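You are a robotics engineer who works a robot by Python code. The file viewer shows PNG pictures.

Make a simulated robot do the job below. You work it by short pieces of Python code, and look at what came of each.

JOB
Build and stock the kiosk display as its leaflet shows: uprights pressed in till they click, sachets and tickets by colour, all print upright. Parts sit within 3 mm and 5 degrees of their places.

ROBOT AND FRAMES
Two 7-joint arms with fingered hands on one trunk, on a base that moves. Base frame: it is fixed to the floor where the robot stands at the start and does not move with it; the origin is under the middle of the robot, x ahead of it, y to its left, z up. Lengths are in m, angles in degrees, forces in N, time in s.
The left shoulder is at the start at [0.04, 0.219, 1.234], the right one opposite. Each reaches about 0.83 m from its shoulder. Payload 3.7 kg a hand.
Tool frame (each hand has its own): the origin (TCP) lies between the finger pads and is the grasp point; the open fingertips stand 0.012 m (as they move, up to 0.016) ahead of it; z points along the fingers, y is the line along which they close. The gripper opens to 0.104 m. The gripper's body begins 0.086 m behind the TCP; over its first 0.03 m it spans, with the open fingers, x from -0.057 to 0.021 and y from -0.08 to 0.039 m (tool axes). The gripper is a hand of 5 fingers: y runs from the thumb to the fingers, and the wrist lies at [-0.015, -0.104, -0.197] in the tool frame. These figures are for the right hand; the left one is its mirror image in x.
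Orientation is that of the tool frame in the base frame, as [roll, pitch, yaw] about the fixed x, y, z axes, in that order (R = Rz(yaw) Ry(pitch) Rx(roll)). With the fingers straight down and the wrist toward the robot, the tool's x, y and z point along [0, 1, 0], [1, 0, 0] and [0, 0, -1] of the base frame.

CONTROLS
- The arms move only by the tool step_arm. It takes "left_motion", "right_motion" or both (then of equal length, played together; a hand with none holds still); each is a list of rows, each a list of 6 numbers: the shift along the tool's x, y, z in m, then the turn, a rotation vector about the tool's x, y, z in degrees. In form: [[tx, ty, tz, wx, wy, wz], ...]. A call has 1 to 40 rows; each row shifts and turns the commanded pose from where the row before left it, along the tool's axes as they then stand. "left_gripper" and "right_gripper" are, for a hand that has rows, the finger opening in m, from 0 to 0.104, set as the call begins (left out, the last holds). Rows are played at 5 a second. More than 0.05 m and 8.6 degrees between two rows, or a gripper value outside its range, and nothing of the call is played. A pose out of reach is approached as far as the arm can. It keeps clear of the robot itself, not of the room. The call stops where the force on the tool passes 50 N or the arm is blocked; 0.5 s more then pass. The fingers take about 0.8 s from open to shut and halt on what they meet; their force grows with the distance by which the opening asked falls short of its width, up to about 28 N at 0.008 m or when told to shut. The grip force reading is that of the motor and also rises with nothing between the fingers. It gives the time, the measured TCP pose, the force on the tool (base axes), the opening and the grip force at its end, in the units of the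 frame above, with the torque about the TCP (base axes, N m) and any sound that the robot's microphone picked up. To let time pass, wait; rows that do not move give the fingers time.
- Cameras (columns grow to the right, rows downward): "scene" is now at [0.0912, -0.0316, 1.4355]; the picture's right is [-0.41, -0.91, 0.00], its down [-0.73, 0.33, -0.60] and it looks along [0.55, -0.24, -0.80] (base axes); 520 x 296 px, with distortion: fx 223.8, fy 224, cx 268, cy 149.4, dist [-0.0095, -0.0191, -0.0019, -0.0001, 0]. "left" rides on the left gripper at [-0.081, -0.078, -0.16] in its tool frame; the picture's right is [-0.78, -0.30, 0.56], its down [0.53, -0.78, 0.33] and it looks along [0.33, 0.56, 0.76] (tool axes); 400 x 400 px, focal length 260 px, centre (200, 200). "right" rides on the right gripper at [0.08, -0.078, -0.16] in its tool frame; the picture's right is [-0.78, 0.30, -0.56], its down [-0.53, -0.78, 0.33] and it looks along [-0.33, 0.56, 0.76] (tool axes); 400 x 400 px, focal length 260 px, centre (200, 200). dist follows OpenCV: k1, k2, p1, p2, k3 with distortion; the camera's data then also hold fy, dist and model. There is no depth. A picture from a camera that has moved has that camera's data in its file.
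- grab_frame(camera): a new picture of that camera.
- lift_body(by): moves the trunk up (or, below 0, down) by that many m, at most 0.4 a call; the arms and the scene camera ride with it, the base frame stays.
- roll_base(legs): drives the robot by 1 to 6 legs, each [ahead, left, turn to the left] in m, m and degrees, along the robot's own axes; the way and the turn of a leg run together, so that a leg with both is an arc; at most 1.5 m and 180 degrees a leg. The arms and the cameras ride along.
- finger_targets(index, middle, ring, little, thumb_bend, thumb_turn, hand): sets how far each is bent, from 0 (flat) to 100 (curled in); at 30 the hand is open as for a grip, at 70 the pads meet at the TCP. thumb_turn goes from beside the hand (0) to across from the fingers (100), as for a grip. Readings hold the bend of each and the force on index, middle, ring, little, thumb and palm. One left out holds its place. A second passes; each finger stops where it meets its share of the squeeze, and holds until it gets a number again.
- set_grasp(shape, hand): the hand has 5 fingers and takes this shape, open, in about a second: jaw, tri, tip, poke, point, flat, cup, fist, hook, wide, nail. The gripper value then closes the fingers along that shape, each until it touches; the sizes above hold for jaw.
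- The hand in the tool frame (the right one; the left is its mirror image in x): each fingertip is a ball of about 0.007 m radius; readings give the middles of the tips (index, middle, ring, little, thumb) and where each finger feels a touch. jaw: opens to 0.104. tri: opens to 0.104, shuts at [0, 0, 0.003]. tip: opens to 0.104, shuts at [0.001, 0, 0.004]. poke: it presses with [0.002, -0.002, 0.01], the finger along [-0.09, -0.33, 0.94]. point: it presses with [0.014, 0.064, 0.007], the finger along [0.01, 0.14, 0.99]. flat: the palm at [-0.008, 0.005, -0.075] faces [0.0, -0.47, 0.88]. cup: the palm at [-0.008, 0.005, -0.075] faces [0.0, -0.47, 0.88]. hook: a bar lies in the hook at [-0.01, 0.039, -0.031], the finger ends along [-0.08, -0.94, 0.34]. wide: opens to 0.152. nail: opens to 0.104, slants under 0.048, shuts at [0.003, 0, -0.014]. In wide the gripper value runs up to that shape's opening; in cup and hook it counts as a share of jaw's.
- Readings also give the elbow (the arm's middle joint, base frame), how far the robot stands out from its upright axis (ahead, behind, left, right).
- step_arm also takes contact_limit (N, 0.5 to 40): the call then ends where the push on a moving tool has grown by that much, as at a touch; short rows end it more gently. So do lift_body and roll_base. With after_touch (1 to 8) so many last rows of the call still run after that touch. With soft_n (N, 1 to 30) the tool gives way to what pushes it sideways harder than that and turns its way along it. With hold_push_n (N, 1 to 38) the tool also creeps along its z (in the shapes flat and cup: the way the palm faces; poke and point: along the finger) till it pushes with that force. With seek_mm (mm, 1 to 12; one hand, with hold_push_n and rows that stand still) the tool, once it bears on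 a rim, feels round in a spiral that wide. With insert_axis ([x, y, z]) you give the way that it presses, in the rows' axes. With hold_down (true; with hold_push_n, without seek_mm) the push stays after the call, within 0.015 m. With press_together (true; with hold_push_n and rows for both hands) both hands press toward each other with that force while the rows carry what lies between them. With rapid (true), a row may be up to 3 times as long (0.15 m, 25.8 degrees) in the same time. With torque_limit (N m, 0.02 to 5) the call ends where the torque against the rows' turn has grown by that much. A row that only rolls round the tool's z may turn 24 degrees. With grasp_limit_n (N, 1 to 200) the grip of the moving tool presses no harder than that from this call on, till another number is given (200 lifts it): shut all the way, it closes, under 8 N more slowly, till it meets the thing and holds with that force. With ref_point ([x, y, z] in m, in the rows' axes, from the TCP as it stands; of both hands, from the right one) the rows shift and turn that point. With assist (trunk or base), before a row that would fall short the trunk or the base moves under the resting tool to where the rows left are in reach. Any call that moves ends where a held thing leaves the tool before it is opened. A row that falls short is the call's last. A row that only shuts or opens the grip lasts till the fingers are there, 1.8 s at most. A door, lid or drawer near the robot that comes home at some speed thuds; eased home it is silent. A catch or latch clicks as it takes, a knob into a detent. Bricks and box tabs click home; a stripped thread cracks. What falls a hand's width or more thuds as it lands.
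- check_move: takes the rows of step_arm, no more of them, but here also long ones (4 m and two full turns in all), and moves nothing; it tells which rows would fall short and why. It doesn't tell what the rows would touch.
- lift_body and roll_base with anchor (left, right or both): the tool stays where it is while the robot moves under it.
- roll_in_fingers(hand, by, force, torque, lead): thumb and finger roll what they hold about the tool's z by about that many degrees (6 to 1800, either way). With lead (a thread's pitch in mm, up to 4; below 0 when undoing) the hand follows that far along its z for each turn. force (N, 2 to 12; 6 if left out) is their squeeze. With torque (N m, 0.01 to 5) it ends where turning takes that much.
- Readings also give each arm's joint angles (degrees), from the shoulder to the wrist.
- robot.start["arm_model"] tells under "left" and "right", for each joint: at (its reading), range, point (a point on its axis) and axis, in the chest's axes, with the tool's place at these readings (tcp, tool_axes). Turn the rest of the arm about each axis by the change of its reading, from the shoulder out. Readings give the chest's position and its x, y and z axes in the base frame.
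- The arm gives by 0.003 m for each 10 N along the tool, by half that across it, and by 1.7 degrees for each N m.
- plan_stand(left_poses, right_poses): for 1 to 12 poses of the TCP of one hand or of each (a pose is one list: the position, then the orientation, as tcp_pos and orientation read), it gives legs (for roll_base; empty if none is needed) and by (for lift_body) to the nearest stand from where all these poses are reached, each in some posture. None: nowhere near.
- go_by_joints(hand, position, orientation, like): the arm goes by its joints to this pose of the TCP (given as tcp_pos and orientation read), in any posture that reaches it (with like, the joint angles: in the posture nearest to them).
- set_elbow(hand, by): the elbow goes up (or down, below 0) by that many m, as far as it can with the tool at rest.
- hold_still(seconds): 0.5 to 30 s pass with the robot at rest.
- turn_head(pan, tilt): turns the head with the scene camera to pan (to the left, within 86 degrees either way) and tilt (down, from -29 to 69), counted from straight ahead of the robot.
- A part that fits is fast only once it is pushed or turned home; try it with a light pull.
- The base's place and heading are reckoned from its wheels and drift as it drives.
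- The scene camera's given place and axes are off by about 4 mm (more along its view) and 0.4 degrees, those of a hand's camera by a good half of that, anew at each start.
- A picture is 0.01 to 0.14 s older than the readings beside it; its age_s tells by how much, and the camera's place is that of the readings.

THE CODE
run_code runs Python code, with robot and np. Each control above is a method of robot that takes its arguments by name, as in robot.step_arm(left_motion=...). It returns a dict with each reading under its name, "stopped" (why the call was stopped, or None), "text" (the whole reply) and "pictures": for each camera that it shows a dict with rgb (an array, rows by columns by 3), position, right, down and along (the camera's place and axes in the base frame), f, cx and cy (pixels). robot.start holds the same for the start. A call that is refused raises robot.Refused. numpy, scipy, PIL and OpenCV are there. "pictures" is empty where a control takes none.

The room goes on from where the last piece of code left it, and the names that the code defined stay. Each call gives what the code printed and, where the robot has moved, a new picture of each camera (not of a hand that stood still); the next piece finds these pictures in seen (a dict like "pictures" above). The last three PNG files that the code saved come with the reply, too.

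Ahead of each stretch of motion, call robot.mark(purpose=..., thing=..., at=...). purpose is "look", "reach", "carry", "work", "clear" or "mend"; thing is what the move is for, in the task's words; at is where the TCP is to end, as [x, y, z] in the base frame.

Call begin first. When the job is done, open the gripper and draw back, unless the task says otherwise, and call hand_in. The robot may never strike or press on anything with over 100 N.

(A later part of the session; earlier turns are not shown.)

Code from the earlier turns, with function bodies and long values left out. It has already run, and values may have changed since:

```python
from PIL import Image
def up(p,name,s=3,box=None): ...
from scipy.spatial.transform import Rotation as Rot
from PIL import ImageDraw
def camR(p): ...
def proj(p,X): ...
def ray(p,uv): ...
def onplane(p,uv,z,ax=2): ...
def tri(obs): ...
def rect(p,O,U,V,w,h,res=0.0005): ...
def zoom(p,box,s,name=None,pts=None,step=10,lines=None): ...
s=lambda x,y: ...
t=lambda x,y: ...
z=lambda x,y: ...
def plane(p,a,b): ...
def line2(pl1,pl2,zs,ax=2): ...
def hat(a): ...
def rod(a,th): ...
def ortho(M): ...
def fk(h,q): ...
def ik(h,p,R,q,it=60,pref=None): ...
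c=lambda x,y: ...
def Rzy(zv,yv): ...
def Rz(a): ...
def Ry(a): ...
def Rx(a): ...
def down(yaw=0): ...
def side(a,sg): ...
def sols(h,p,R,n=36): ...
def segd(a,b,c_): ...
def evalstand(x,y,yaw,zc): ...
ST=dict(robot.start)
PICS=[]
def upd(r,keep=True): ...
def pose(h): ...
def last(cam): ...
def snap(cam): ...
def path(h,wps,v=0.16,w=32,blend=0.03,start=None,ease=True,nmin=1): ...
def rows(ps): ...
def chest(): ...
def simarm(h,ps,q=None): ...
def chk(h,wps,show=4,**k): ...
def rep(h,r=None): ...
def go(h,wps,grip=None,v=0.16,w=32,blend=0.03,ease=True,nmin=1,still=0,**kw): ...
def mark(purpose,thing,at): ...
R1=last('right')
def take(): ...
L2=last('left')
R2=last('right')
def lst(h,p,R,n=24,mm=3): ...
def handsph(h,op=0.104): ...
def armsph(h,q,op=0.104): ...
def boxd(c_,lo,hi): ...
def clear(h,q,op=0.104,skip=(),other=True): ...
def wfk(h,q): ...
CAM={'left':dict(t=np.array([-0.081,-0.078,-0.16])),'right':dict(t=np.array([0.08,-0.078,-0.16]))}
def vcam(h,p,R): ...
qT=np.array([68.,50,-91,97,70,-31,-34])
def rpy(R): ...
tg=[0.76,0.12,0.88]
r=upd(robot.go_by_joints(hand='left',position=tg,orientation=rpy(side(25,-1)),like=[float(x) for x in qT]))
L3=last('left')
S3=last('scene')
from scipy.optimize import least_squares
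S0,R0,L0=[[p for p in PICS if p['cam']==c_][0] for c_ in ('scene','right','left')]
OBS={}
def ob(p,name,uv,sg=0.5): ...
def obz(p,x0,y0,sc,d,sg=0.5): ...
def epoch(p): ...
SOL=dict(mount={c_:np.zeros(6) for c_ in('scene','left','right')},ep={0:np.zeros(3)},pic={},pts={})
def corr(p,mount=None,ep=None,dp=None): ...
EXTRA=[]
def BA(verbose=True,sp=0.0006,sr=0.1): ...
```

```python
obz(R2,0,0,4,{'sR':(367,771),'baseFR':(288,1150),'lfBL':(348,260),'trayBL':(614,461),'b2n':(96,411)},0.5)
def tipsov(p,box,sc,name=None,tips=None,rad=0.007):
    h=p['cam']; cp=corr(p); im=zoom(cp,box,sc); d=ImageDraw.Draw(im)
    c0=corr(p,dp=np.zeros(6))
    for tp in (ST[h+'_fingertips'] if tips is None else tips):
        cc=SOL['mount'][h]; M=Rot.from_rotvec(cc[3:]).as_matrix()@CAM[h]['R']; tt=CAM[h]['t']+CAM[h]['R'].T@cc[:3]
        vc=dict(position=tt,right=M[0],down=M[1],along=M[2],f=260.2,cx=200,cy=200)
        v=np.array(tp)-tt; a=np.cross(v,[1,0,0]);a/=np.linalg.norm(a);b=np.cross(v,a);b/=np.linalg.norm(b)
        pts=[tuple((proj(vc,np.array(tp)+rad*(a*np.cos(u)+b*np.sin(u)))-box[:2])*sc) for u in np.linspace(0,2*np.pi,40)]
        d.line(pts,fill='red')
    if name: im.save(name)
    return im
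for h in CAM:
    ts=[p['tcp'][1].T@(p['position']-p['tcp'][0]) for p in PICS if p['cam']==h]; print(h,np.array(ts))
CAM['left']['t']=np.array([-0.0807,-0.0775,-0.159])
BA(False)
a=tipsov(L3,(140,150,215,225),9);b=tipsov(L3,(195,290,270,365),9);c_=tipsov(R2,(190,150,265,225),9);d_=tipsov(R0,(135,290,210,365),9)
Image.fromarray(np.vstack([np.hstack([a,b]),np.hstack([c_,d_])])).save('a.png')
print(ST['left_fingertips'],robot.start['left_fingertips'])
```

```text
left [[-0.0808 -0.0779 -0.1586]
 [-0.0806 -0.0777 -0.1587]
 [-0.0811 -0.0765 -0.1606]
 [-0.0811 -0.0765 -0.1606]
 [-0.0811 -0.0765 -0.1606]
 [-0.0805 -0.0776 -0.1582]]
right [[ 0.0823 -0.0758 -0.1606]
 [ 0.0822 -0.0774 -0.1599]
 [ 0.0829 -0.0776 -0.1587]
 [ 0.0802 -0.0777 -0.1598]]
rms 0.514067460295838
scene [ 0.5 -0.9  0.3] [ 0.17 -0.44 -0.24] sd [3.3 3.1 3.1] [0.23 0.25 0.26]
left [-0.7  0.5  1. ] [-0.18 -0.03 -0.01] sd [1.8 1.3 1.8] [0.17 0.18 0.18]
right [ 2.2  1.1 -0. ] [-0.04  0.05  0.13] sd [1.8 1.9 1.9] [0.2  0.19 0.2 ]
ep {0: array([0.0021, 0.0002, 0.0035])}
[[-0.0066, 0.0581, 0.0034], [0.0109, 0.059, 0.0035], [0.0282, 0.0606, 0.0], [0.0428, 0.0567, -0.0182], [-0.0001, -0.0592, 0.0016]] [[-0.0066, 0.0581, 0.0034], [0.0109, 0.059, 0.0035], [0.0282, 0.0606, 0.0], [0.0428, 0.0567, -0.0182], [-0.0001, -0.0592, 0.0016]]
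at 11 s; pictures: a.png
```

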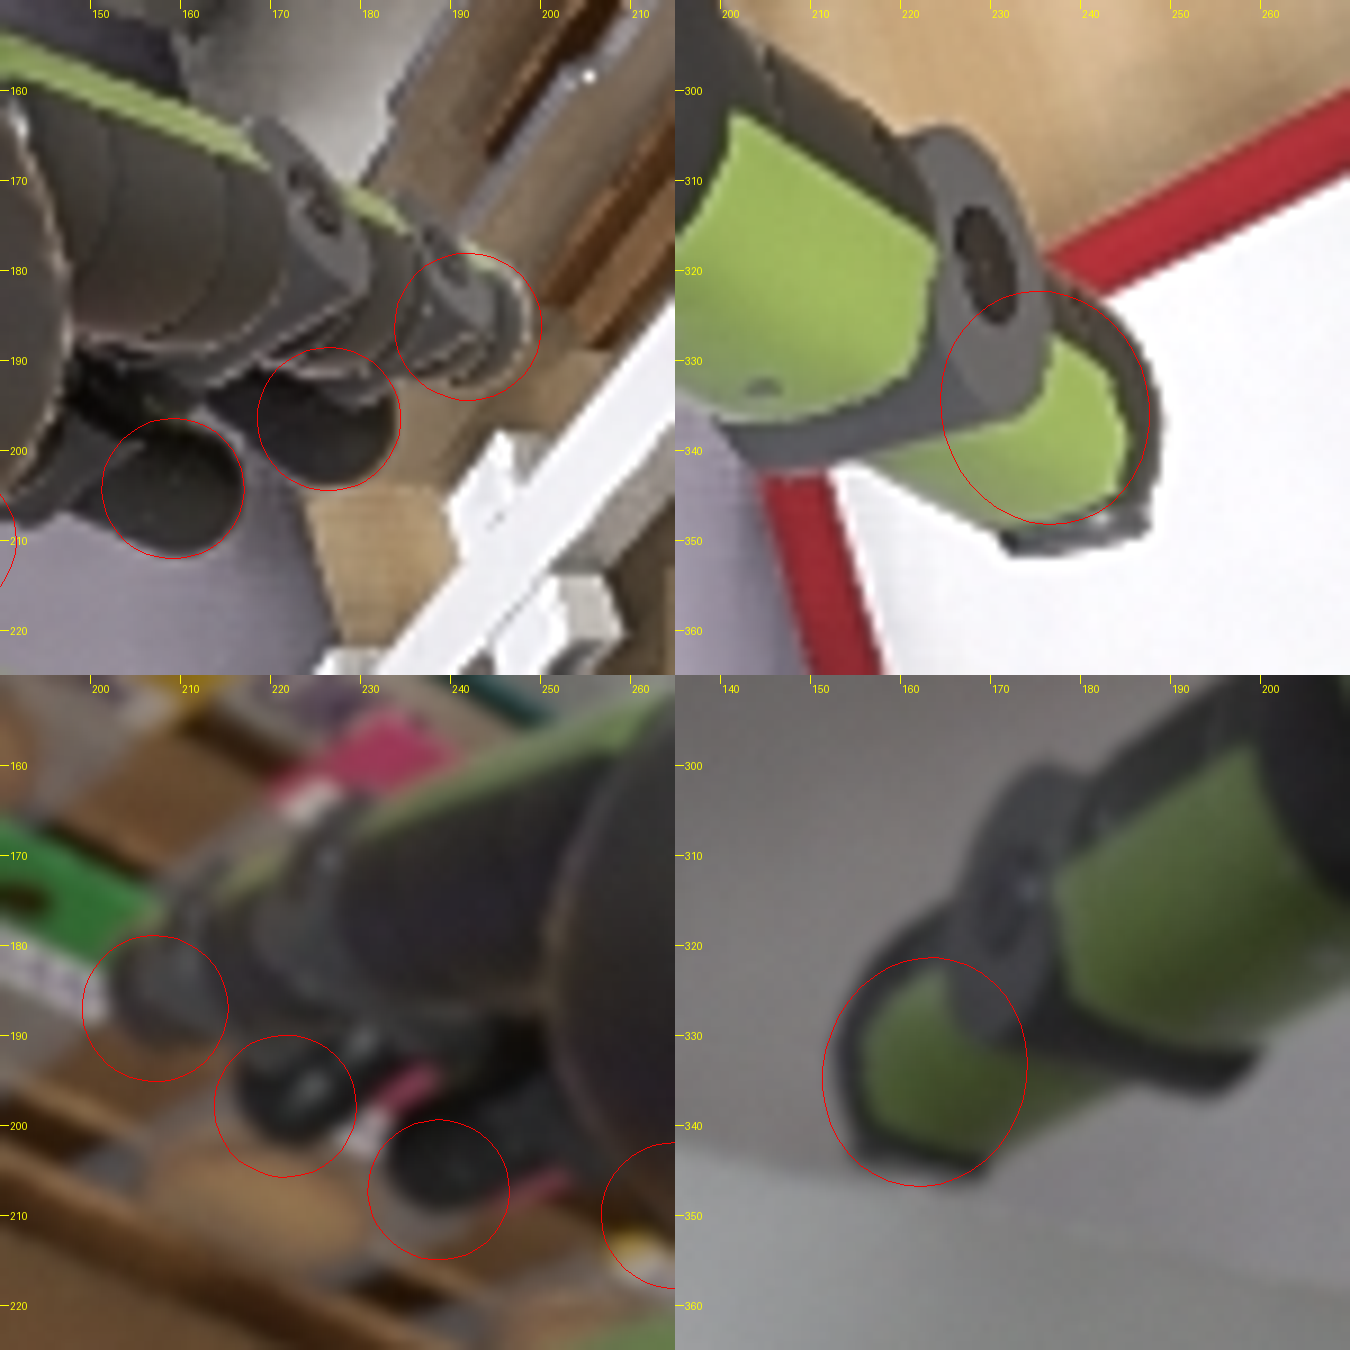

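```python
CAM['left']['t']=np.array([-0.0807,-0.0777,-0.1593]);CAM['right']['t']=np.array([0.0810,-0.0775,-0.1598])
def base_pose(p):
    if 'pos0' not in p:
        M=ortho(camR(p));pos=np.array(p['position'],float)
        if p['cam']!='scene':
            tp,R=p['tcp'];h=p['cam']; pos2=tp+R@CAM[h]['t']; M2=CAM[h]['R']@R.T
            if np.linalg.norm(pos2-pos)<0.005: pos=0.35*pos+0.65*pos2; M=ortho(M+M2)
            else: print('tcp/pic mismatch',p['id'],pos2-pos)
        p['pos0']=pos;p['M0']=M
    return p['pos0'],p['M0']
def corr(p,mount=None,ep=None,dp=None):
    mount=SOL['mount'][p['cam']] if mount is None else mount
    dp=SOL['pic'].get(p['id'],np.zeros(6)) if dp is None else dp
    pos,M=base_pose(p); m=mount+dp
    pos=pos+M.T@m[:3]; M2=Rot.from_rotvec(m[3:]).as_matrix()@M
    e=epoch(p)
    if e in SOL['ep']:
        ep=SOL['ep'][e] if ep is None else ep
        Q=Rz(np.degrees(ep[2])); c0=np.array([0.6,0,0]); pos=Q@(pos-c0)+c0+np.array([ep[0],ep[1],0]); M2=M2@Q.T
    o=dict(p); o.update(position=pos,right=M2[0],down=M2[1],along=M2[2]); return o
def toolcam(h,cc=None,rgb=None):
    cc=SOL['mount'][h] if cc is None else cc
    M=Rot.from_rotvec(cc[3:]).as_matrix()@CAM[h]['R']; tt=CAM[h]['t']+CAM[h]['R'].T@cc[:3]
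    return dict(position=tt,right=M[0],down=M[1],along=M[2],f=260.2,cx=200,cy=200,rgb=rgb)
TIPN=np.array([[0.0063,0.0587,0.003],[-0.0109,0.0589,0.0037],[-0.0282,0.0597,0.0],[0,-0.0594,0.002]])
TIPO={'left':np.array([[191.0,185.0],[176.3,196.3],[159.0,204.0],[236.8,336.0]]),'right':np.array([[208.5,183.8],[222.7,195.2],[239.5,202.3],[164.3,332.0]])}
def tipres(D):
    r=[]
    for h in TIPO:
        X=TIPN*([-1,1,1] if h=='left' else 1); r.append(proj(toolcam(h,D['_mount'][h]),X)-TIPO[h])
    m=np.array([-1,1]); com=(r[0]*m+r[1])/2; dif=r[0]*m-r[1]
    return np.r_[(com/np.array([1,1,1,2])[:,None]).ravel(),(dif/0.7).ravel()]
EXTRA.append(tipres)
SOL['pic']={}
BA(sp=0.0006,sr=0.08)
print(tipres({'_mount':SOL['mount']}))
```

```text
rms 0.5201455841894379
scene [ 0.6 -0.3  0.1] [ 0.22 -0.47 -0.38] sd [3.3 3.1 2.8] [0.22 0.24 0.24]
left [-0.5  1.2  1.6] [-0.26 -0.09 -0.13] sd [0.8 0.8 1.1] [0.16 0.16 0.15]
right [ 0.3  2.1 -1. ] [-0.02  0.03 -0.06] sd [0.9 0.8 1.2] [0.17 0.18 0.15]
ep {0: array([0.0022, 0.0011, 0.0042])}
u1R [0.6467 0.053  0.7839] [0.9 0.9 1.3] {13: (0.2, -0.1), 8: (-0.2, -0.0), 2: (-0.0, -0.2), 11: (0.4, -0.5)}
u1L [0.6472 0.0679 0.784 ] [0.9 0.9 1.3] {13: (-0.1, 0.0), 8: (-0.1, 0.1), 2: (0.4, 0.2), 11: (-0.4, -0.0)}
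u2R [ 0.6445 -0.0006  0.7843] [0.8 0.9 1.3] {13: (0.0, 0.0), 8: (0.3, -0.1), 2: (-0.5, 0.2), 11: (-0.0, -0.4)}
u2L [0.6449 0.0138 0.7854] [0.9 0.9 1.3] {13: (-0.2, 0.0), 8: (-0.1, -0.0), 2: (0.4, 0.4), 11: (-0.5, 0.1)}
u2cRf [ 0.7706 -0.018   0.7839] [1.  0.9 1.5] {13: (0.2, -0.1), 8: (-0.3, 0.1), 2: (0.2, -0.3)}
u2cRn [ 0.7511 -0.017   0.784 ] [0.9 0.9 1.4] {13: (-0.2, 0.0), 8: (0.0, -0.1), 2: (0.0, 0.4)}
u1cRf [0.773  0.0362 0.7835] [1.  0.9 1.5] {13: (0.4, -0.1), 8: (-0.1, 0.1), 2: (-0.2, -0.8)}
u1cRn [0.753  0.0363 0.7827] [1.  0.9 1.4] {13: (-0.0, -0.0), 8: (-0.1, 0.0), 2: (0.2, 0.0)}
u2cLn [0.7519 0.0219 0.7818] [1.  0.9 1.4] {13: (0.1, -0.2), 8: (0.0, -0.5), 2: (-0.4, 0.4)}
u2cLf [0.7717 0.0216 0.7836] [1.  0.9 1.5] {13: (0.1, 0.1), 8: (0.3, 0.3), 2: (-0.2, -0.8)}
u2dRf [ 0.8808 -0.0218  0.7832] [1.4 1.  1.7] {13: (0.2, -0.1), 8: (-0.1, 0.1), 2: (-0.0, -0.3)}
u2dLf [0.8812 0.0174 0.7829] [1.5 0.9 1.8] {13: (-0.5, 0.2), 8: (0.1, 0.1), 2: (0.4, 0.4)}
b1n [ 0.6774 -0.0425  0.7908] [0.8 0.9 1.3] {13: (0.1, -0.2), 8: (-0.1, -0.2), 2: (-0.1, 0.1)}
b2n [ 0.6771 -0.0776  0.7898] [0.8 0.8 1.4] {13: (-0.5, 0.5), 8: (0.7, 0.2), 2: (-0.1, 0.1), 7: (-0.2, 0.1)}
trayBL [ 0.7894 -0.2428  0.7635] [1.4 1.2 1.8] {13: (-0.1, 0.2), 2: (0.1, -0.1), 11: (0.1, -0.2), 0: (0.3, -0.0), 1: (-1.4, -0.3), 4: (-0.7, -0.0), 7: (0.6, 0.1)}
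sL [0.597  0.0649 0.8024] [2.  1.8 4. ] {2: (-0.0, -0.0), 11: (0.1, 0.2), 0: (-0.0, -0.1)}
sR [ 0.5876 -0.1836  0.8046] [1.3 0.9 1.9] {2: (-0.0, 0.7), 11: (-0.3, 0.1), 0: (-0.3, -1.0), 1: (0.3, 0.0), 4: (0.4, 0.1), 7: (0.1, -0.1)}
baseFL [0.4959 0.0879 0.7717] [ 4.7  2.2 10.8] {11: (0.2, -0.2), 0: (-0.3, 0.2)}
baseFR [ 0.4822 -0.1994  0.7784] [1.2 1.  2.3] {11: (0.5, 0.2), 0: (-0.2, 0.5), 1: (0.1, -0.3), 4: (0.7, 0.4), 7: (-0.3, -0.2)}
[-0.0066  0.4078  0.0088 -0.0348  0.1244  0.8701  0.1452 -0.5385  0.3253 -0.1022 -0.1804  0.312  -0.6167 -0.2985  0.4921 -0.0371]
at 11 s; pictures: none, as the robot has not moved
```

```python
c3=corr(L3); z3=lambda x,y:(170+x/6,50+y/6)
print(onplane(c3,z3(1148,398),0.0679,1),onplane(c3,z3(931,170),0.0138,1))
PSI=-2.2; Q=Rz(PSI); ex,ey,ez=Q.T
U1=np.array([0.647,0.0605,0.777]); g1=U1+0.146*ex+[0,0,0.004]; Rg=Q@side(0,-1)
chk('left',[(g1+[0,0,0.06],Rg),(g1+[0,0,0.028],Rg),(g1,Rg)])
mark('reach','first upright',g1)
go('left',[(g1+[0,0.005,0.065],Rg),(g1+[0,0,0.028],Rg)],grip=0.034,v=0.12)
```

```text
[0.6479 0.0679 0.773 ] [0.6451 0.0138 0.7736]
9 rows: every row is in reach
  q [ 66.  49. -88.  97.  70. -32. -35.] e0.000 E [0.542 0.465 1.145] W [0.69  0.224 1.066]
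  q [ 68.  41. -88.  83.  90. -38. -49.] e0.000 E [0.565 0.424 1.139] W [0.737 0.199 1.06 ]
  q [ 66.  22. -83.  48. 110. -55. -68.] e0.000 E [0.585 0.324 1.113] W [0.812 0.159 1.026]
  q [ 62.  16. -81.  36. 112. -54. -78.] e0.000 E [0.576 0.294 1.09 ] W [0.812 0.159 0.978]
left t 12.8 stop: None p [0.7926, 0.0556, 0.8069] o [180.0, 0.1, -2.2] F [-0.5, 0.1, -0.6] M [-0.02, -0.06, -0.01] w 0.0356 g 0.1 ff [0.0, 0.0, 0.0, 0.0, 0.0, 0.0] 
   q [63.0, 20.6, -79.8, 45.0, 108.2, -54.8, -71.0] E [0.576, 0.3148, 1.1006]
   >> left joints allow a turn about the tool's z of: [10.0, -20.0]
at 13 s; pictures: scene, left
```

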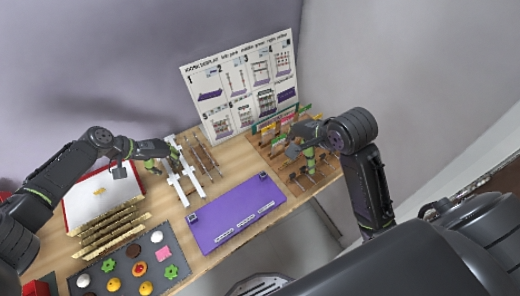

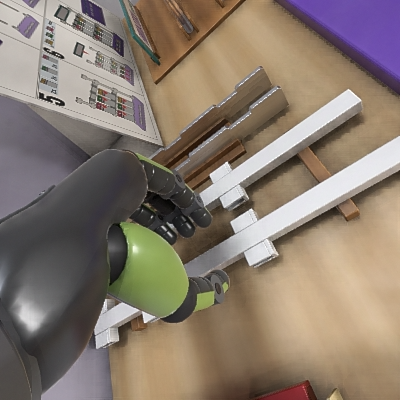

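```python
take();L4=last('left')
def boxlines(O,A,lo,hi):
    import itertools
    c_=[np.array(O)+A@np.array(v) for v in itertools.product(*zip(lo,hi))]
    return [(c_[i],c_[j]) for i in range(8) for j in range(i+1,8) if bin(i^j).count('1')==1]
def uplines(O,A):   # A columns: along, across cups, thickness
    L=boxlines(O,A,(0,-0.0075,-0.006),(0.30,0.0075,0.006))
    for s0 in (0.106,0.216,0.28):
        for sg in (1,-1): L+=boxlines(O,A,(s0,sg*0.0075,-0.006),(s0+0.02,sg*0.0195,0.006))
    return L
U1=np.array([0.647,0.0605,0.778]);U2=np.array([0.6447,0.0066,0.778])
zoom(corr(L4),(150,55,400,290),5,'a.png',lines=uplines(U1,Q)+uplines(U2,Q))
zoom(corr(L4),(150,55,400,290),5,'b.png')
print(ST['left_fingertips'])
```

```text
[[-0.0063, 0.0239, 0.0038], [0.0109, 0.0235, 0.0037], [0.0264, 0.0253, -0.0001], [0.0426, 0.0275, -0.0114], [-0.0005, -0.0251, 0.0027]]
at 13 s; pictures: a.png, b.png
```

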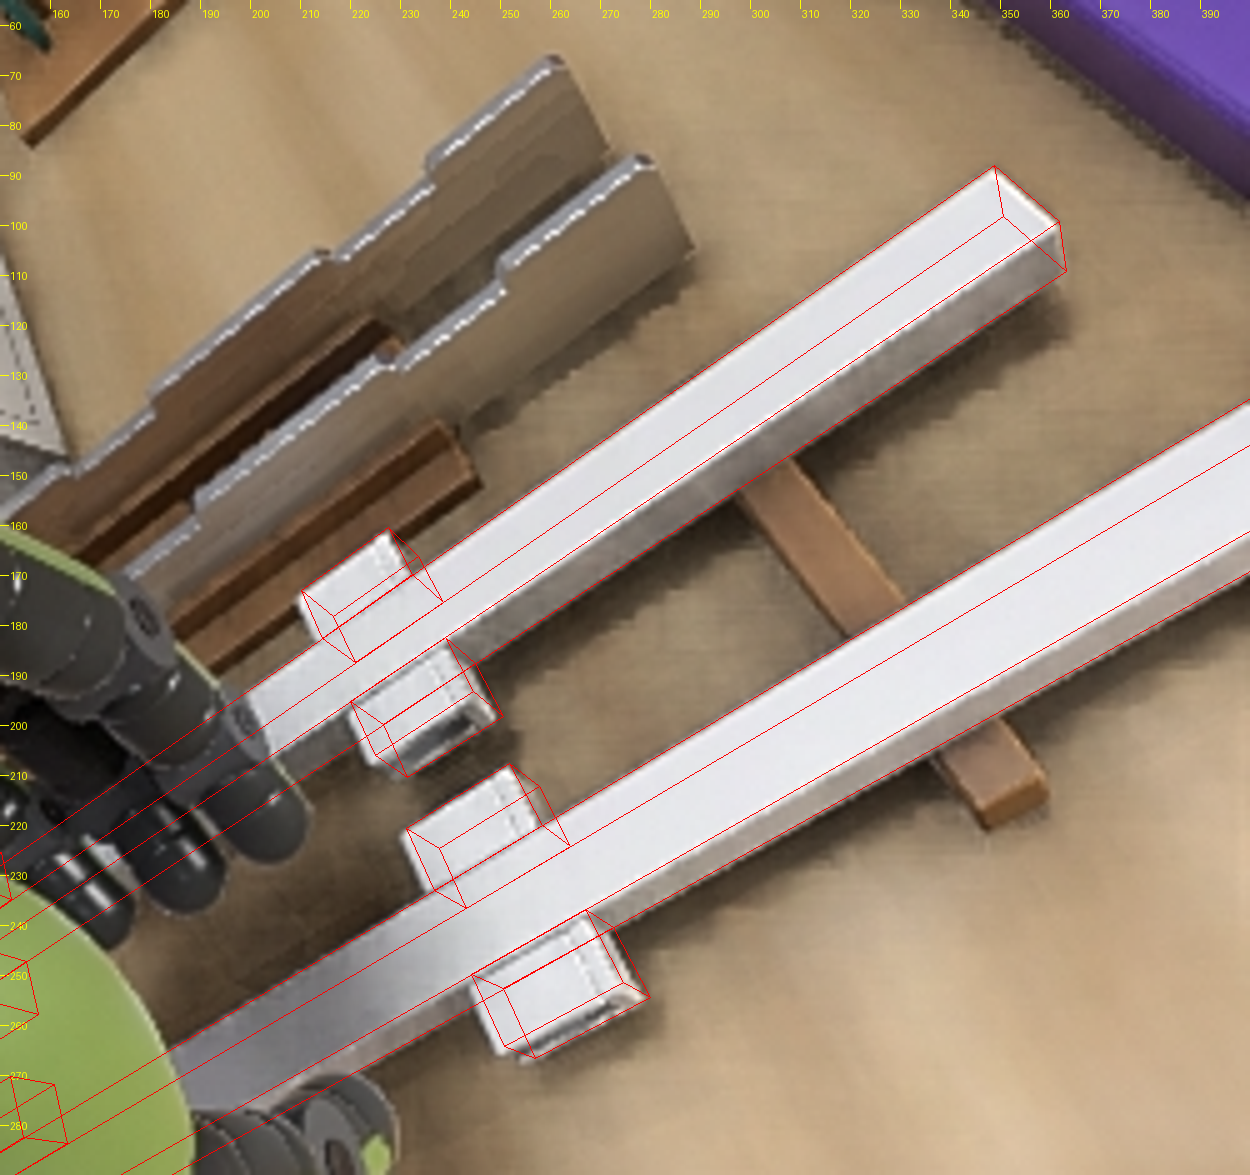

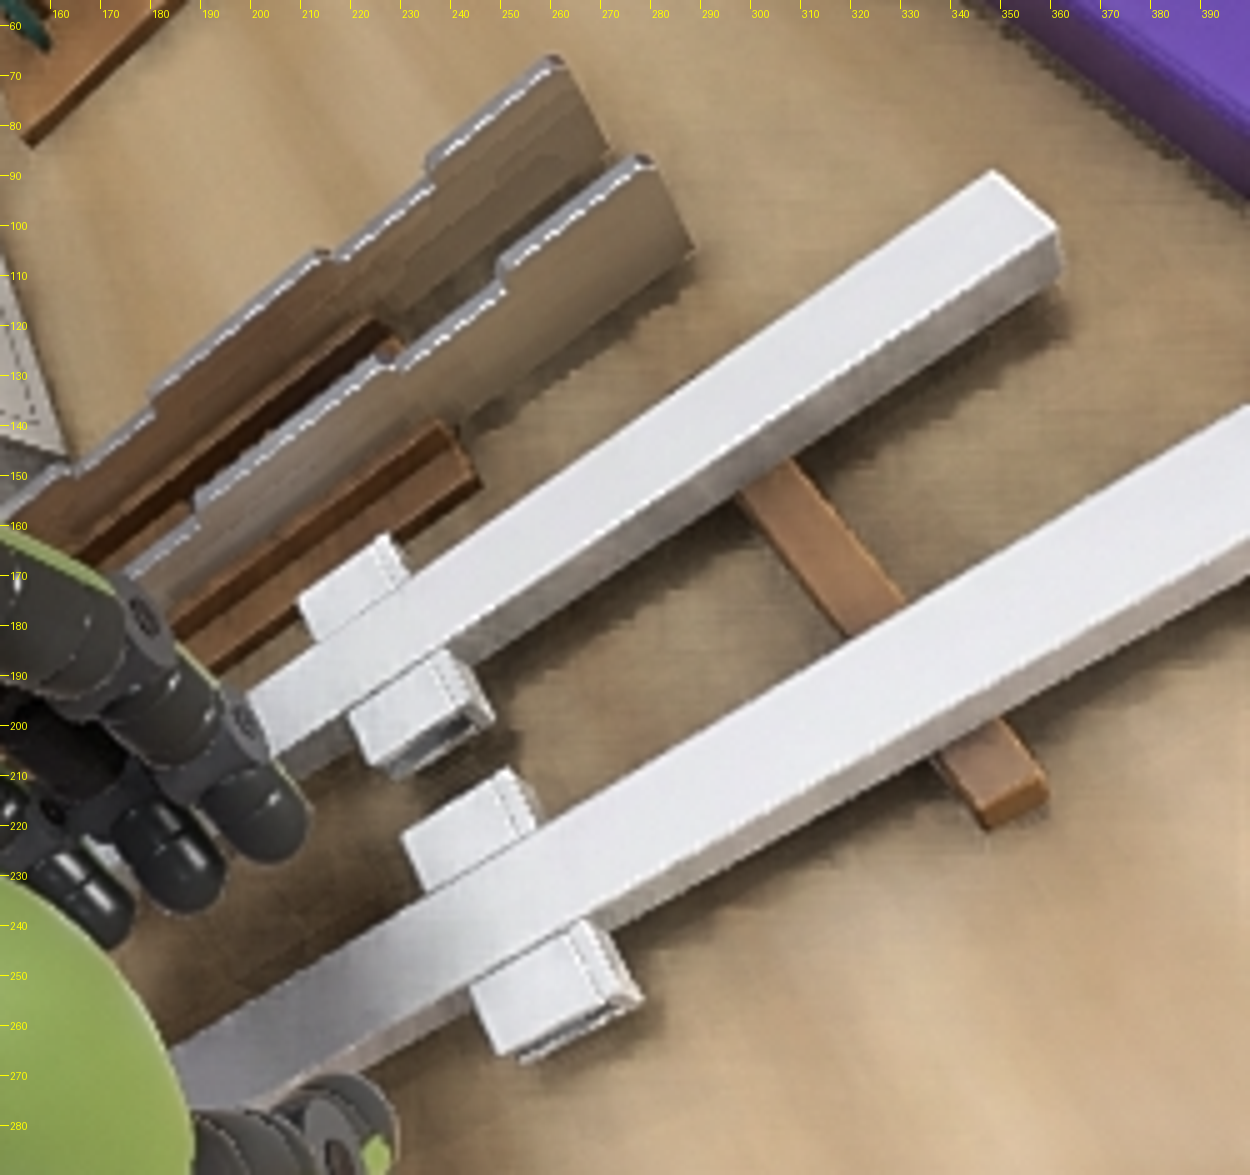

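```python
obz(L4,150,55,5,{'u2R':(992,170),'u2L':(1057,227),'u2cRf':(299,595),'u2cRn':(386,533),'u1cRf':(401,835),'u1cRn':(508,768),'u2cLf':(374,760),'u2cLn':(470,698),'b1n':(643,160),'b2n':(552,62),'lfBL':(68,456),'trayBL':(28,146)})
BA(['u1','sR','sL'],sp=0.0006,sr=0.08)
g1=U1+0.146*ex+[0,0,0.002]
go('left',[(g1,Rg)],v=0.06,contact_limit=6)
mark('work','first upright',g1)
r=upd(robot.step_arm(left_motion=[[0]*6]*2,left_gripper=0.0)); rep('left',r); print(ST['left_fingertips'],ST['left_bend'])
```

```text
rms 0.5568671233017884
scene [ 0.5 -0.3 -0.3] [ 0.24 -0.48 -0.39] sd [3.3 3.1 2.8] [0.22 0.24 0.24]
left [-0.1  1.3  1.2] [-0.29 -0.01 -0.18] sd [0.7 0.8 1.1] [0.15 0.15 0.15]
right [ 0.3  1.9 -1.3] [ 0.03  0.03 -0.07] sd [0.8 0.8 1.2] [0.16 0.18 0.15]
ep {0: array([0.0021, 0.001 , 0.0044])}
u1R [0.6468 0.0532 0.7834] [0.8 0.9 1.2] {13: (0.2, -0.1), 8: (-0.2, -0.1), 2: (-0.0, -0.2), 11: (0.4, -0.5)}
u1L [0.6473 0.0682 0.7835] [0.8 0.9 1.2] {13: (-0.1, 0.0), 8: (-0.1, 0.1), 2: (0.5, 0.2), 11: (-0.5, -0.0)}
u1cRf [0.7734 0.0363 0.7832] [0.8 0.8 1.3] {13: (0.3, -0.1), 8: (-0.1, -0.0), 2: (-0.2, -0.9), 16: (0.1, 0.0)}
u1cRn [0.7529 0.0365 0.7825] [0.7 0.8 1.2] {13: (0.1, -0.1), 8: (-0.1, 0.2), 2: (0.2, 0.2), 16: (-0.2, 0.1)}
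sL [0.597  0.0651 0.802 ] [2.  1.8 4. ] {2: (0.0, -0.0), 11: (0.1, 0.2), 0: (-0.1, -0.1)}
sR [ 0.5873 -0.1837  0.8045] [1.2 0.9 1.9] {2: (-0.1, 0.6), 11: (-0.3, 0.0), 0: (-0.3, -1.1), 1: (0.3, 0.0), 4: (0.4, 0.1), 7: (0.1, 0.0)}
left t 14.4 stop: None p [0.7931, 0.054, 0.7807] o [180.0, 0.0, -2.2] F [0.8, 0.8, 0.8] M [-0.04, 0.0, -0.01] w 0.0356 g 0.0 ff [0.0, 0.5, 0.0, 0.0, 0.1, 0.1] 
   q [60.8, 17.0, -78.2, 37.8, 108.7, -54.7, -76.4] E [0.5757, 0.2978, 1.0874]
   >> left joints allow a turn about the tool's z of: [10.0, -20.0]
left t 16.1 stop: None p [0.7933, 0.0543, 0.7808] o [-179.9, 0.0, -2.2] F [0.1, 0.9, 1.2] M [-0.01, -0.02, -0.01] w 0.011 g 28.0 ff [13.2, 5.0, 2.9, 0.0, 21.2, 0.1] 
   q [60.8, 17.0, -78.2, 37.8, 108.7, -54.7, -76.4] E [0.5757, 0.2978, 1.0874]
   >> left joints allow a turn about the tool's z of: [10.0, -20.0]
[[-0.0075, 0.0097, 0.003], [0.011, 0.0106, 0.0041], [0.0276, 0.0096, -0.0002], [0.0428, 0.0078, -0.0121], [-0.0012, -0.0152, 0.0028]] [67.0, 68.0, 68.0, 70.0, 64.0, 100.0]
at 16 s; pictures: scene, left
```

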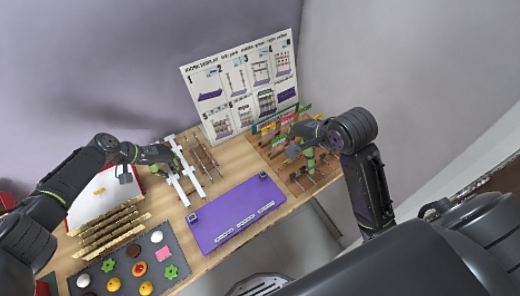

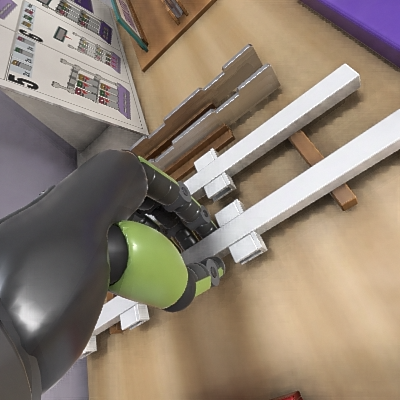

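```python
take();L5=last('left')
from scipy.ndimage import map_coordinates, gaussian_filter
def edgepts(cam,A,B,rng=3.0,n=None,sig=0.7,minG=4,pol=0):
    img=cam['rgb'].astype(float); img=gaussian_filter(img,(sig,sig,0))
    a=proj(cam,A);b=proj(cam,B);L=np.linalg.norm(b-a); d=(b-a)/L; nn=np.array([-d[1],d[0]])
    n=n or max(2,int(L/4)); out=[]; ts=np.arange(-rng,rng+.01,0.25)
    for u in (np.arange(n)+.5)/n:
        X=A+(B-A)*u; c_=proj(cam,X)
        if not(3<c_[0]<img.shape[1]-3 and 3<c_[1]<img.shape[0]-3): continue
        pr=0
        for k in (-1,0,1):
            q=c_+k*d+ts[:,None]*nn
            pr=pr+np.stack([map_coordinates(img[...,ch],[q[:,1]-.5,q[:,0]-.5],order=3,prefilter=False,mode='nearest') for ch in range(3)],1)/3
        gv=np.gradient(pr,0.25,axis=0); g=np.linalg.norm(gv,axis=1)/np.sqrt(3)
        k=np.argmax(g[1:-1]*np.exp(-0.5*(ts[1:-1]/(rng*1.2))**2))+1
        if g[k]<minG or g[k]<g[k-1] or g[k]<g[k+1]: continue
        off=ts[k]+0.25*0.5*(g[k-1]-g[k+1])/(g[k-1]-2*g[k]+g[k+1]-1e-9)
        out.append((u,c_+off*nn,nn,g[k]))
    return out
def fitpose(views,O,A,prior=(0.002,0.002,0.002,2,2,2),rngs=(4,2.5,1.5),extra=None,piv=np.zeros(3),sg=0.5):
    # views: list of (cam, [(a,b) object-frame segments]); A columns = object axes
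    x=np.zeros(6); pr=np.r_[prior[:3],np.radians(prior[3:])]; O=np.array(O,float)
    def T(x):
        A2=A@Rot.from_rotvec(x[3:]).as_matrix(); return O+A@(x[:3]+piv)-A2@piv,A2
    for rng in rngs:
        o,a_=T(x); D=[]
        for cam,segs in views:
            Xs=[];U=[];N=[];W=[]
            for a,b in segs:
                a=np.array(a,float);b=np.array(b,float); e=edgepts(cam,o+a_@a,o+a_@b,rng)
                for u,uv,nn,g in e: Xs.append(a+(b-a)*u);U.append(uv);N.append(nn);W.append(1/np.sqrt(max(1,len(e)/4)))
            if Xs: D.append((cam,np.array(Xs),np.array(U),np.array(N),np.array(W)))
        def f(x):
            o,a_=T(x); r=[np.sum((proj(cam,Xs@a_.T+o)-U)*N,1)*W/sg for cam,Xs,U,N,W in D]
            return np.concatenate(r+[x/pr]+([np.atleast_1d(extra(o,a_))] if extra else []))
        so=least_squares(f,x,loss='soft_l1',x_scale=0.001); x=so.x
    sd=np.sqrt(np.diag(np.linalg.inv(so.jac.T@so.jac)))
    print('fit mm',(x[:3]*1e3).round(1),'deg',np.degrees(x[3:]).round(2),'sd',(sd[:3]*1e3).round(1),np.degrees(sd[3:]).round(2),'rms %.2f n %d'%(np.sqrt(np.mean(so.fun**2)),len(so.fun)))
    return T(x)
def usegs(s0=0.002):
    w,t_=0.0075,0.006; S=[]
    for y,zz in ((-w,t_),(w,t_),(w,-t_)): S.append(((s0,y,zz),(0.10,y,zz)))
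    S+=[((0.108,-0.0195,t_-.0005),(0.124,-0.0195,t_-.0005)),((0.126,0.009,t_-.0005),(0.126,0.018,t_-.0005)),((0.126,-0.009,t_-.0005),(0.126,-0.018,t_-.0005)),((0.108,0.0195,-t_+.0005),(0.124,0.0195,-t_+.0005)),((0.106,0.009,-t_+.0005),(0.106,0.018,-t_+.0005))]
    return S
print('before grip'); Oa,Aa=fitpose([(corr(L4),usegs())],U1,Q,prior=(0.002,0.002,0.0005,1,0.1,2),piv=np.array([0.146,0,0]))
print('gripped, world'); Ob,Ab=fitpose([(corr(L5),usegs())],U1,Q,prior=(0.002,0.004,0.0005,3,0.1,4),piv=np.array([0.146,0,0]),rngs=(6,3,1.5))
zoom(corr(L5),(150,55,400,290),5,'a.png',lines=uplines(Ob,Ab))
```

```text
before grip
fit mm [1.  0.7 0.8] deg [-1.07  0.02 -0.12] sd [0.3 0.4 0.8] [0.87 0.1  0.14] rms 0.29 n 114
gripped, world
fit mm [1.5 2.3 0.3] deg [-0.71  0.02  1.42] sd [0.2 0.3 0.5] [0.81 0.1  0.13] rms 0.21 n 125
at 16 s; pictures: a.png
```

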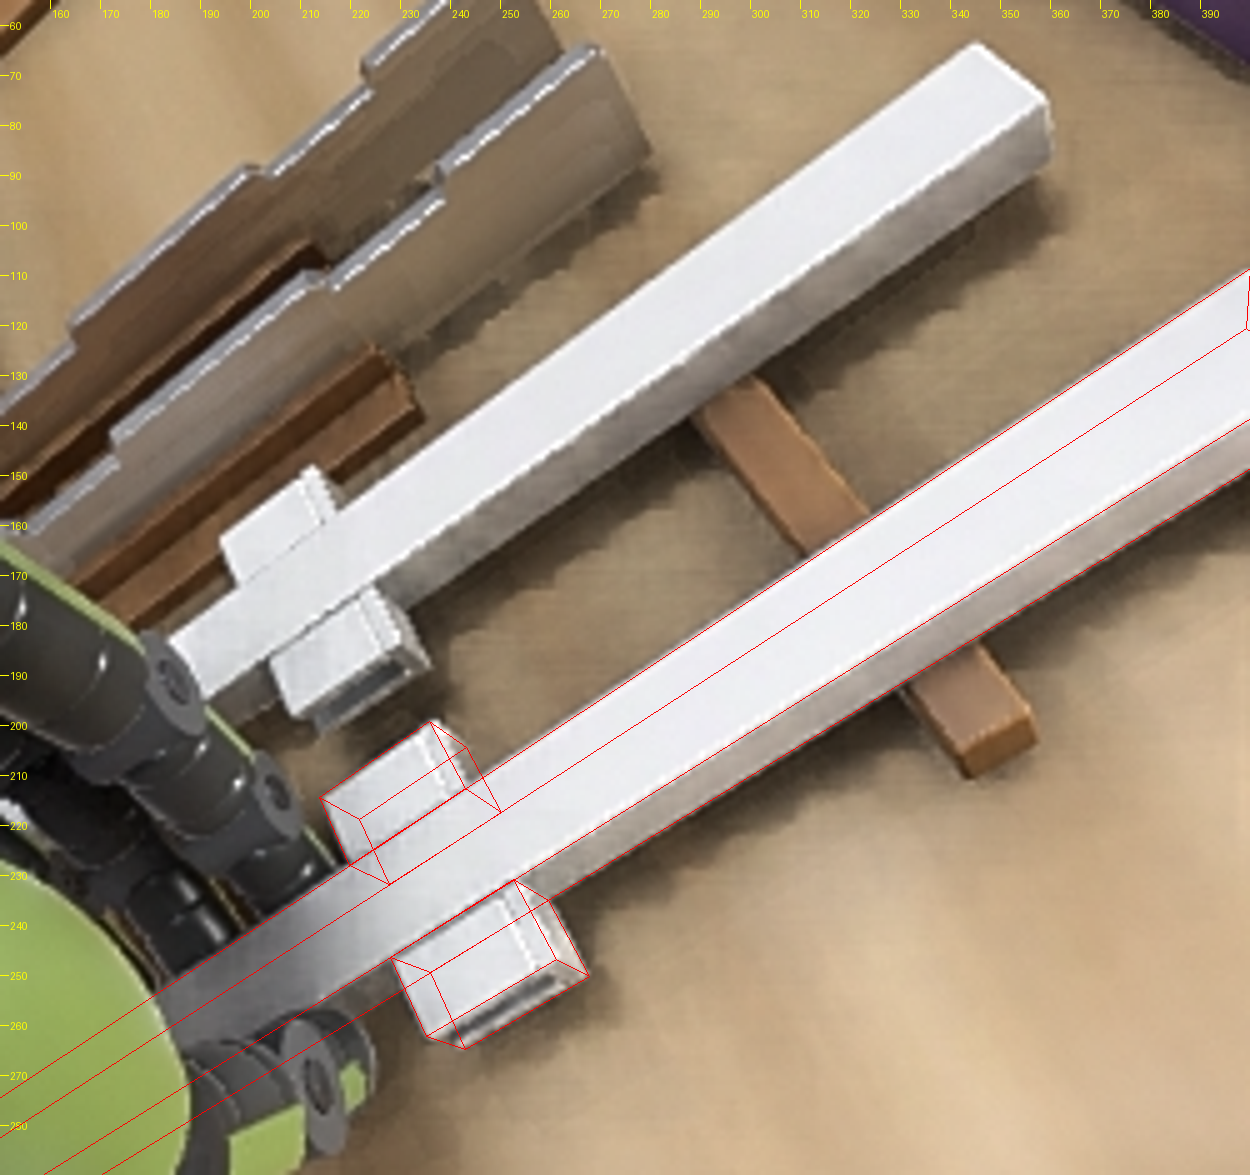

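```python
for n,p,R in [('park',[0.54,-0.41,0.86],Q@side(30,-1)),('hook1',[0.52,-0.26,0.78],Q@side(30,-1)),('hook6',[0.51,-0.49,0.78],Q@side(30,-1)),('Llo',[0.57,0.012,0.88],Q@side(30,-1)),('Lup',[0.57,0.012,1.0],Q@side(30,-1)),('Rup',[0.565,-0.13,1.0],Q@side(30,-1))]:
    print(n); C,Rc=chest()
    so=sols('right',Rc.T@(np.array(p)-C),Rc.T@R,24); so.sort(key=lambda x:x[0][2])
    for q,m,E,W in so:
        if m>1 and q[5]<0 and (E[0]>0.2 or abs(E[1])>0.18): print('   ',np.round(q),int(m),(Rc@E+C).round(2))
chk('right',[([0.54,-0.41,0.86],Q@side(30,-1))])
```

```text
park
    [  84.   68. -129.  116.   17.  -73.  171.] 1 [ 0.26 -0.45  1.21]
    [ 50.  72. -89. 116.  13. -77. 157.] 14 [ 0.22 -0.45  1.16]
    [ 17.  67. -49. 116.   9. -79. 144.] 27 [ 0.18 -0.43  1.11]
    [  1.  57. -26. 116.   4. -81. 131.] 27 [ 0.16 -0.4   1.06]
    [ -5.  46. -12. 116.  -1. -81. 118.] 27 [ 0.14 -0.36  1.01]
    [ -7.  34.  -2. 116.  -6. -80. 104.] 27 [ 0.14 -0.31  0.97]
    [ -6.  21.   6. 116. -11. -78.  91.] 27 [ 0.16 -0.25  0.94]
    [ -4.   9.  14. 116. -15. -75.  78.] 27 [ 0.18 -0.19  0.92]
    [ -0.  -2.  23. 116. -19. -72.  65.] 20 [ 0.21 -0.14  0.92]
hook1
    [  79.   30. -146.  115.   26.  -88. -152.] 1 [ 0.43 -0.35  1.16]
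    [  69.   39. -131.  115.   18.  -93. -164.] 7 [ 0.38 -0.38  1.13]
    [ 37.  48. -91. 115.   1. -97. 170.] 2 [ 0.28 -0.39  1.05]
    [ 20.  46. -70. 115.  -8. -96. 157.] 15 [ 0.23 -0.37  1.02]
    [  5.  40. -51. 115. -17. -93. 144.] 21 [ 0.19 -0.33  0.98]
    [ -5.  31. -36. 115. -25. -89. 132.] 26 [ 0.15 -0.29  0.96]
    [-12.  21. -24. 115. -31. -83. 120.] 29 [ 0.13 -0.23  0.94]
    [-16.   9. -14. 115. -37. -75. 109.] 29 [ 0.12 -0.17  0.93]
    [-18.  -3.  -5. 115. -41. -67.  99.] 20 [ 0.12 -0.11  0.93]
hook6
    [ 39.  72. -86.  98.   5. -56. 162.] 9 [ 0.2  -0.44  1.15]
    [  9.  68. -48.  98.   3. -57. 149.] 23 [ 0.16 -0.43  1.11]
    [ -6.  59. -25.  98.   1. -58. 135.] 37 [ 0.14 -0.4   1.06]
    [-11.  49. -10.  98.  -1. -58. 121.] 46 [ 0.12 -0.36  1.02]
    [-12.  38.   1.  98.  -3. -57. 107.] 46 [ 0.12 -0.32  0.99]
    [-11.  27.  11.  98.  -5. -57.  93.] 46 [ 0.13 -0.28  0.96]
    [ -8.  17.  20.  98.  -6. -56.  79.] 39 [ 0.15 -0.23  0.93]
    [ -3.   7.  30.  98.  -8. -54.  65.] 29 [ 0.18 -0.19  0.92]
    [  3.  -2.  40.  98.  -8. -53.  51.] 20 [ 0.23 -0.15  0.92]
    [ 42. -21.  91.  98.  -6. -46. -11.] 2 [ 0.41 -0.1   1.01]
    [ 54. -19. 105.  98.  -4. -45. -27.] 3 [ 0.45 -0.11  1.05]
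    [ 64. -15. 119.  98.  -2. -45. -43.] 8 [ 0.48 -0.14  1.09]
    [ 73.  -9. 131.  98.   1. -44. -60.] 14 [ 0.49 -0.18  1.13]
    [ 81.  -1. 142.  98.   3. -45. -77.] 5 [ 0.5  -0.22  1.17]
Llo
    [  89.  -15. -127.  101.   69. -100. -148.] 8 [ 0.51 -0.11  1.22]
    [  79.   -9. -119.  101.   59. -110. -154.] 4 [ 0.51 -0.14  1.17]
Lup
    [ 120.  -18. -123.  111.   93.  -87. -151.] 4 [ 0.48 -0.08  1.37]
    [ 109.  -13. -116.  111.   86. -100. -151.] 10 [ 0.5  -0.12  1.33]
    [  98.   -8. -109.  111.   77. -112. -153.] 2 [ 0.51 -0.15  1.27]
Rup
    [ 128.   -3. -140.  130.   80.  -73. -149.] 6 [ 0.45 -0.17  1.42]
    [ 119.    6. -132.  130.   75.  -87. -152.] 14 [ 0.47 -0.22  1.38]
    [ 109.   14. -123.  130.   70. -100. -156.] 14 [ 0.47 -0.27  1.32]
    [  97.   20. -112.  130.   63. -113. -162.] 2 [ 0.47 -0.3   1.26]
16 rows: every row is in reach
  q [   2.   15.    6.  140.   17. -105.    8.] e0.000 E [ 0.207 -0.229  0.931] W [ 0.402 -0.24   1.15 ]
  q [ -4.   8.  14. 137.   7. -92.  17.] e0.000 E [ 0.183 -0.189  0.922] W [ 0.395 -0.26   1.112]
  q [ -4.  -2.  21. 128.  -6. -78.  34.] e0.000 E [ 0.196 -0.133  0.918] W [ 0.404 -0.28   1.063]
  q [  4. -11.  30. 116. -21. -68.  54.] e0.000 E [ 0.245 -0.099  0.924] W [ 0.433 -0.301  1.023]
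at 16 s; pictures: scene
```

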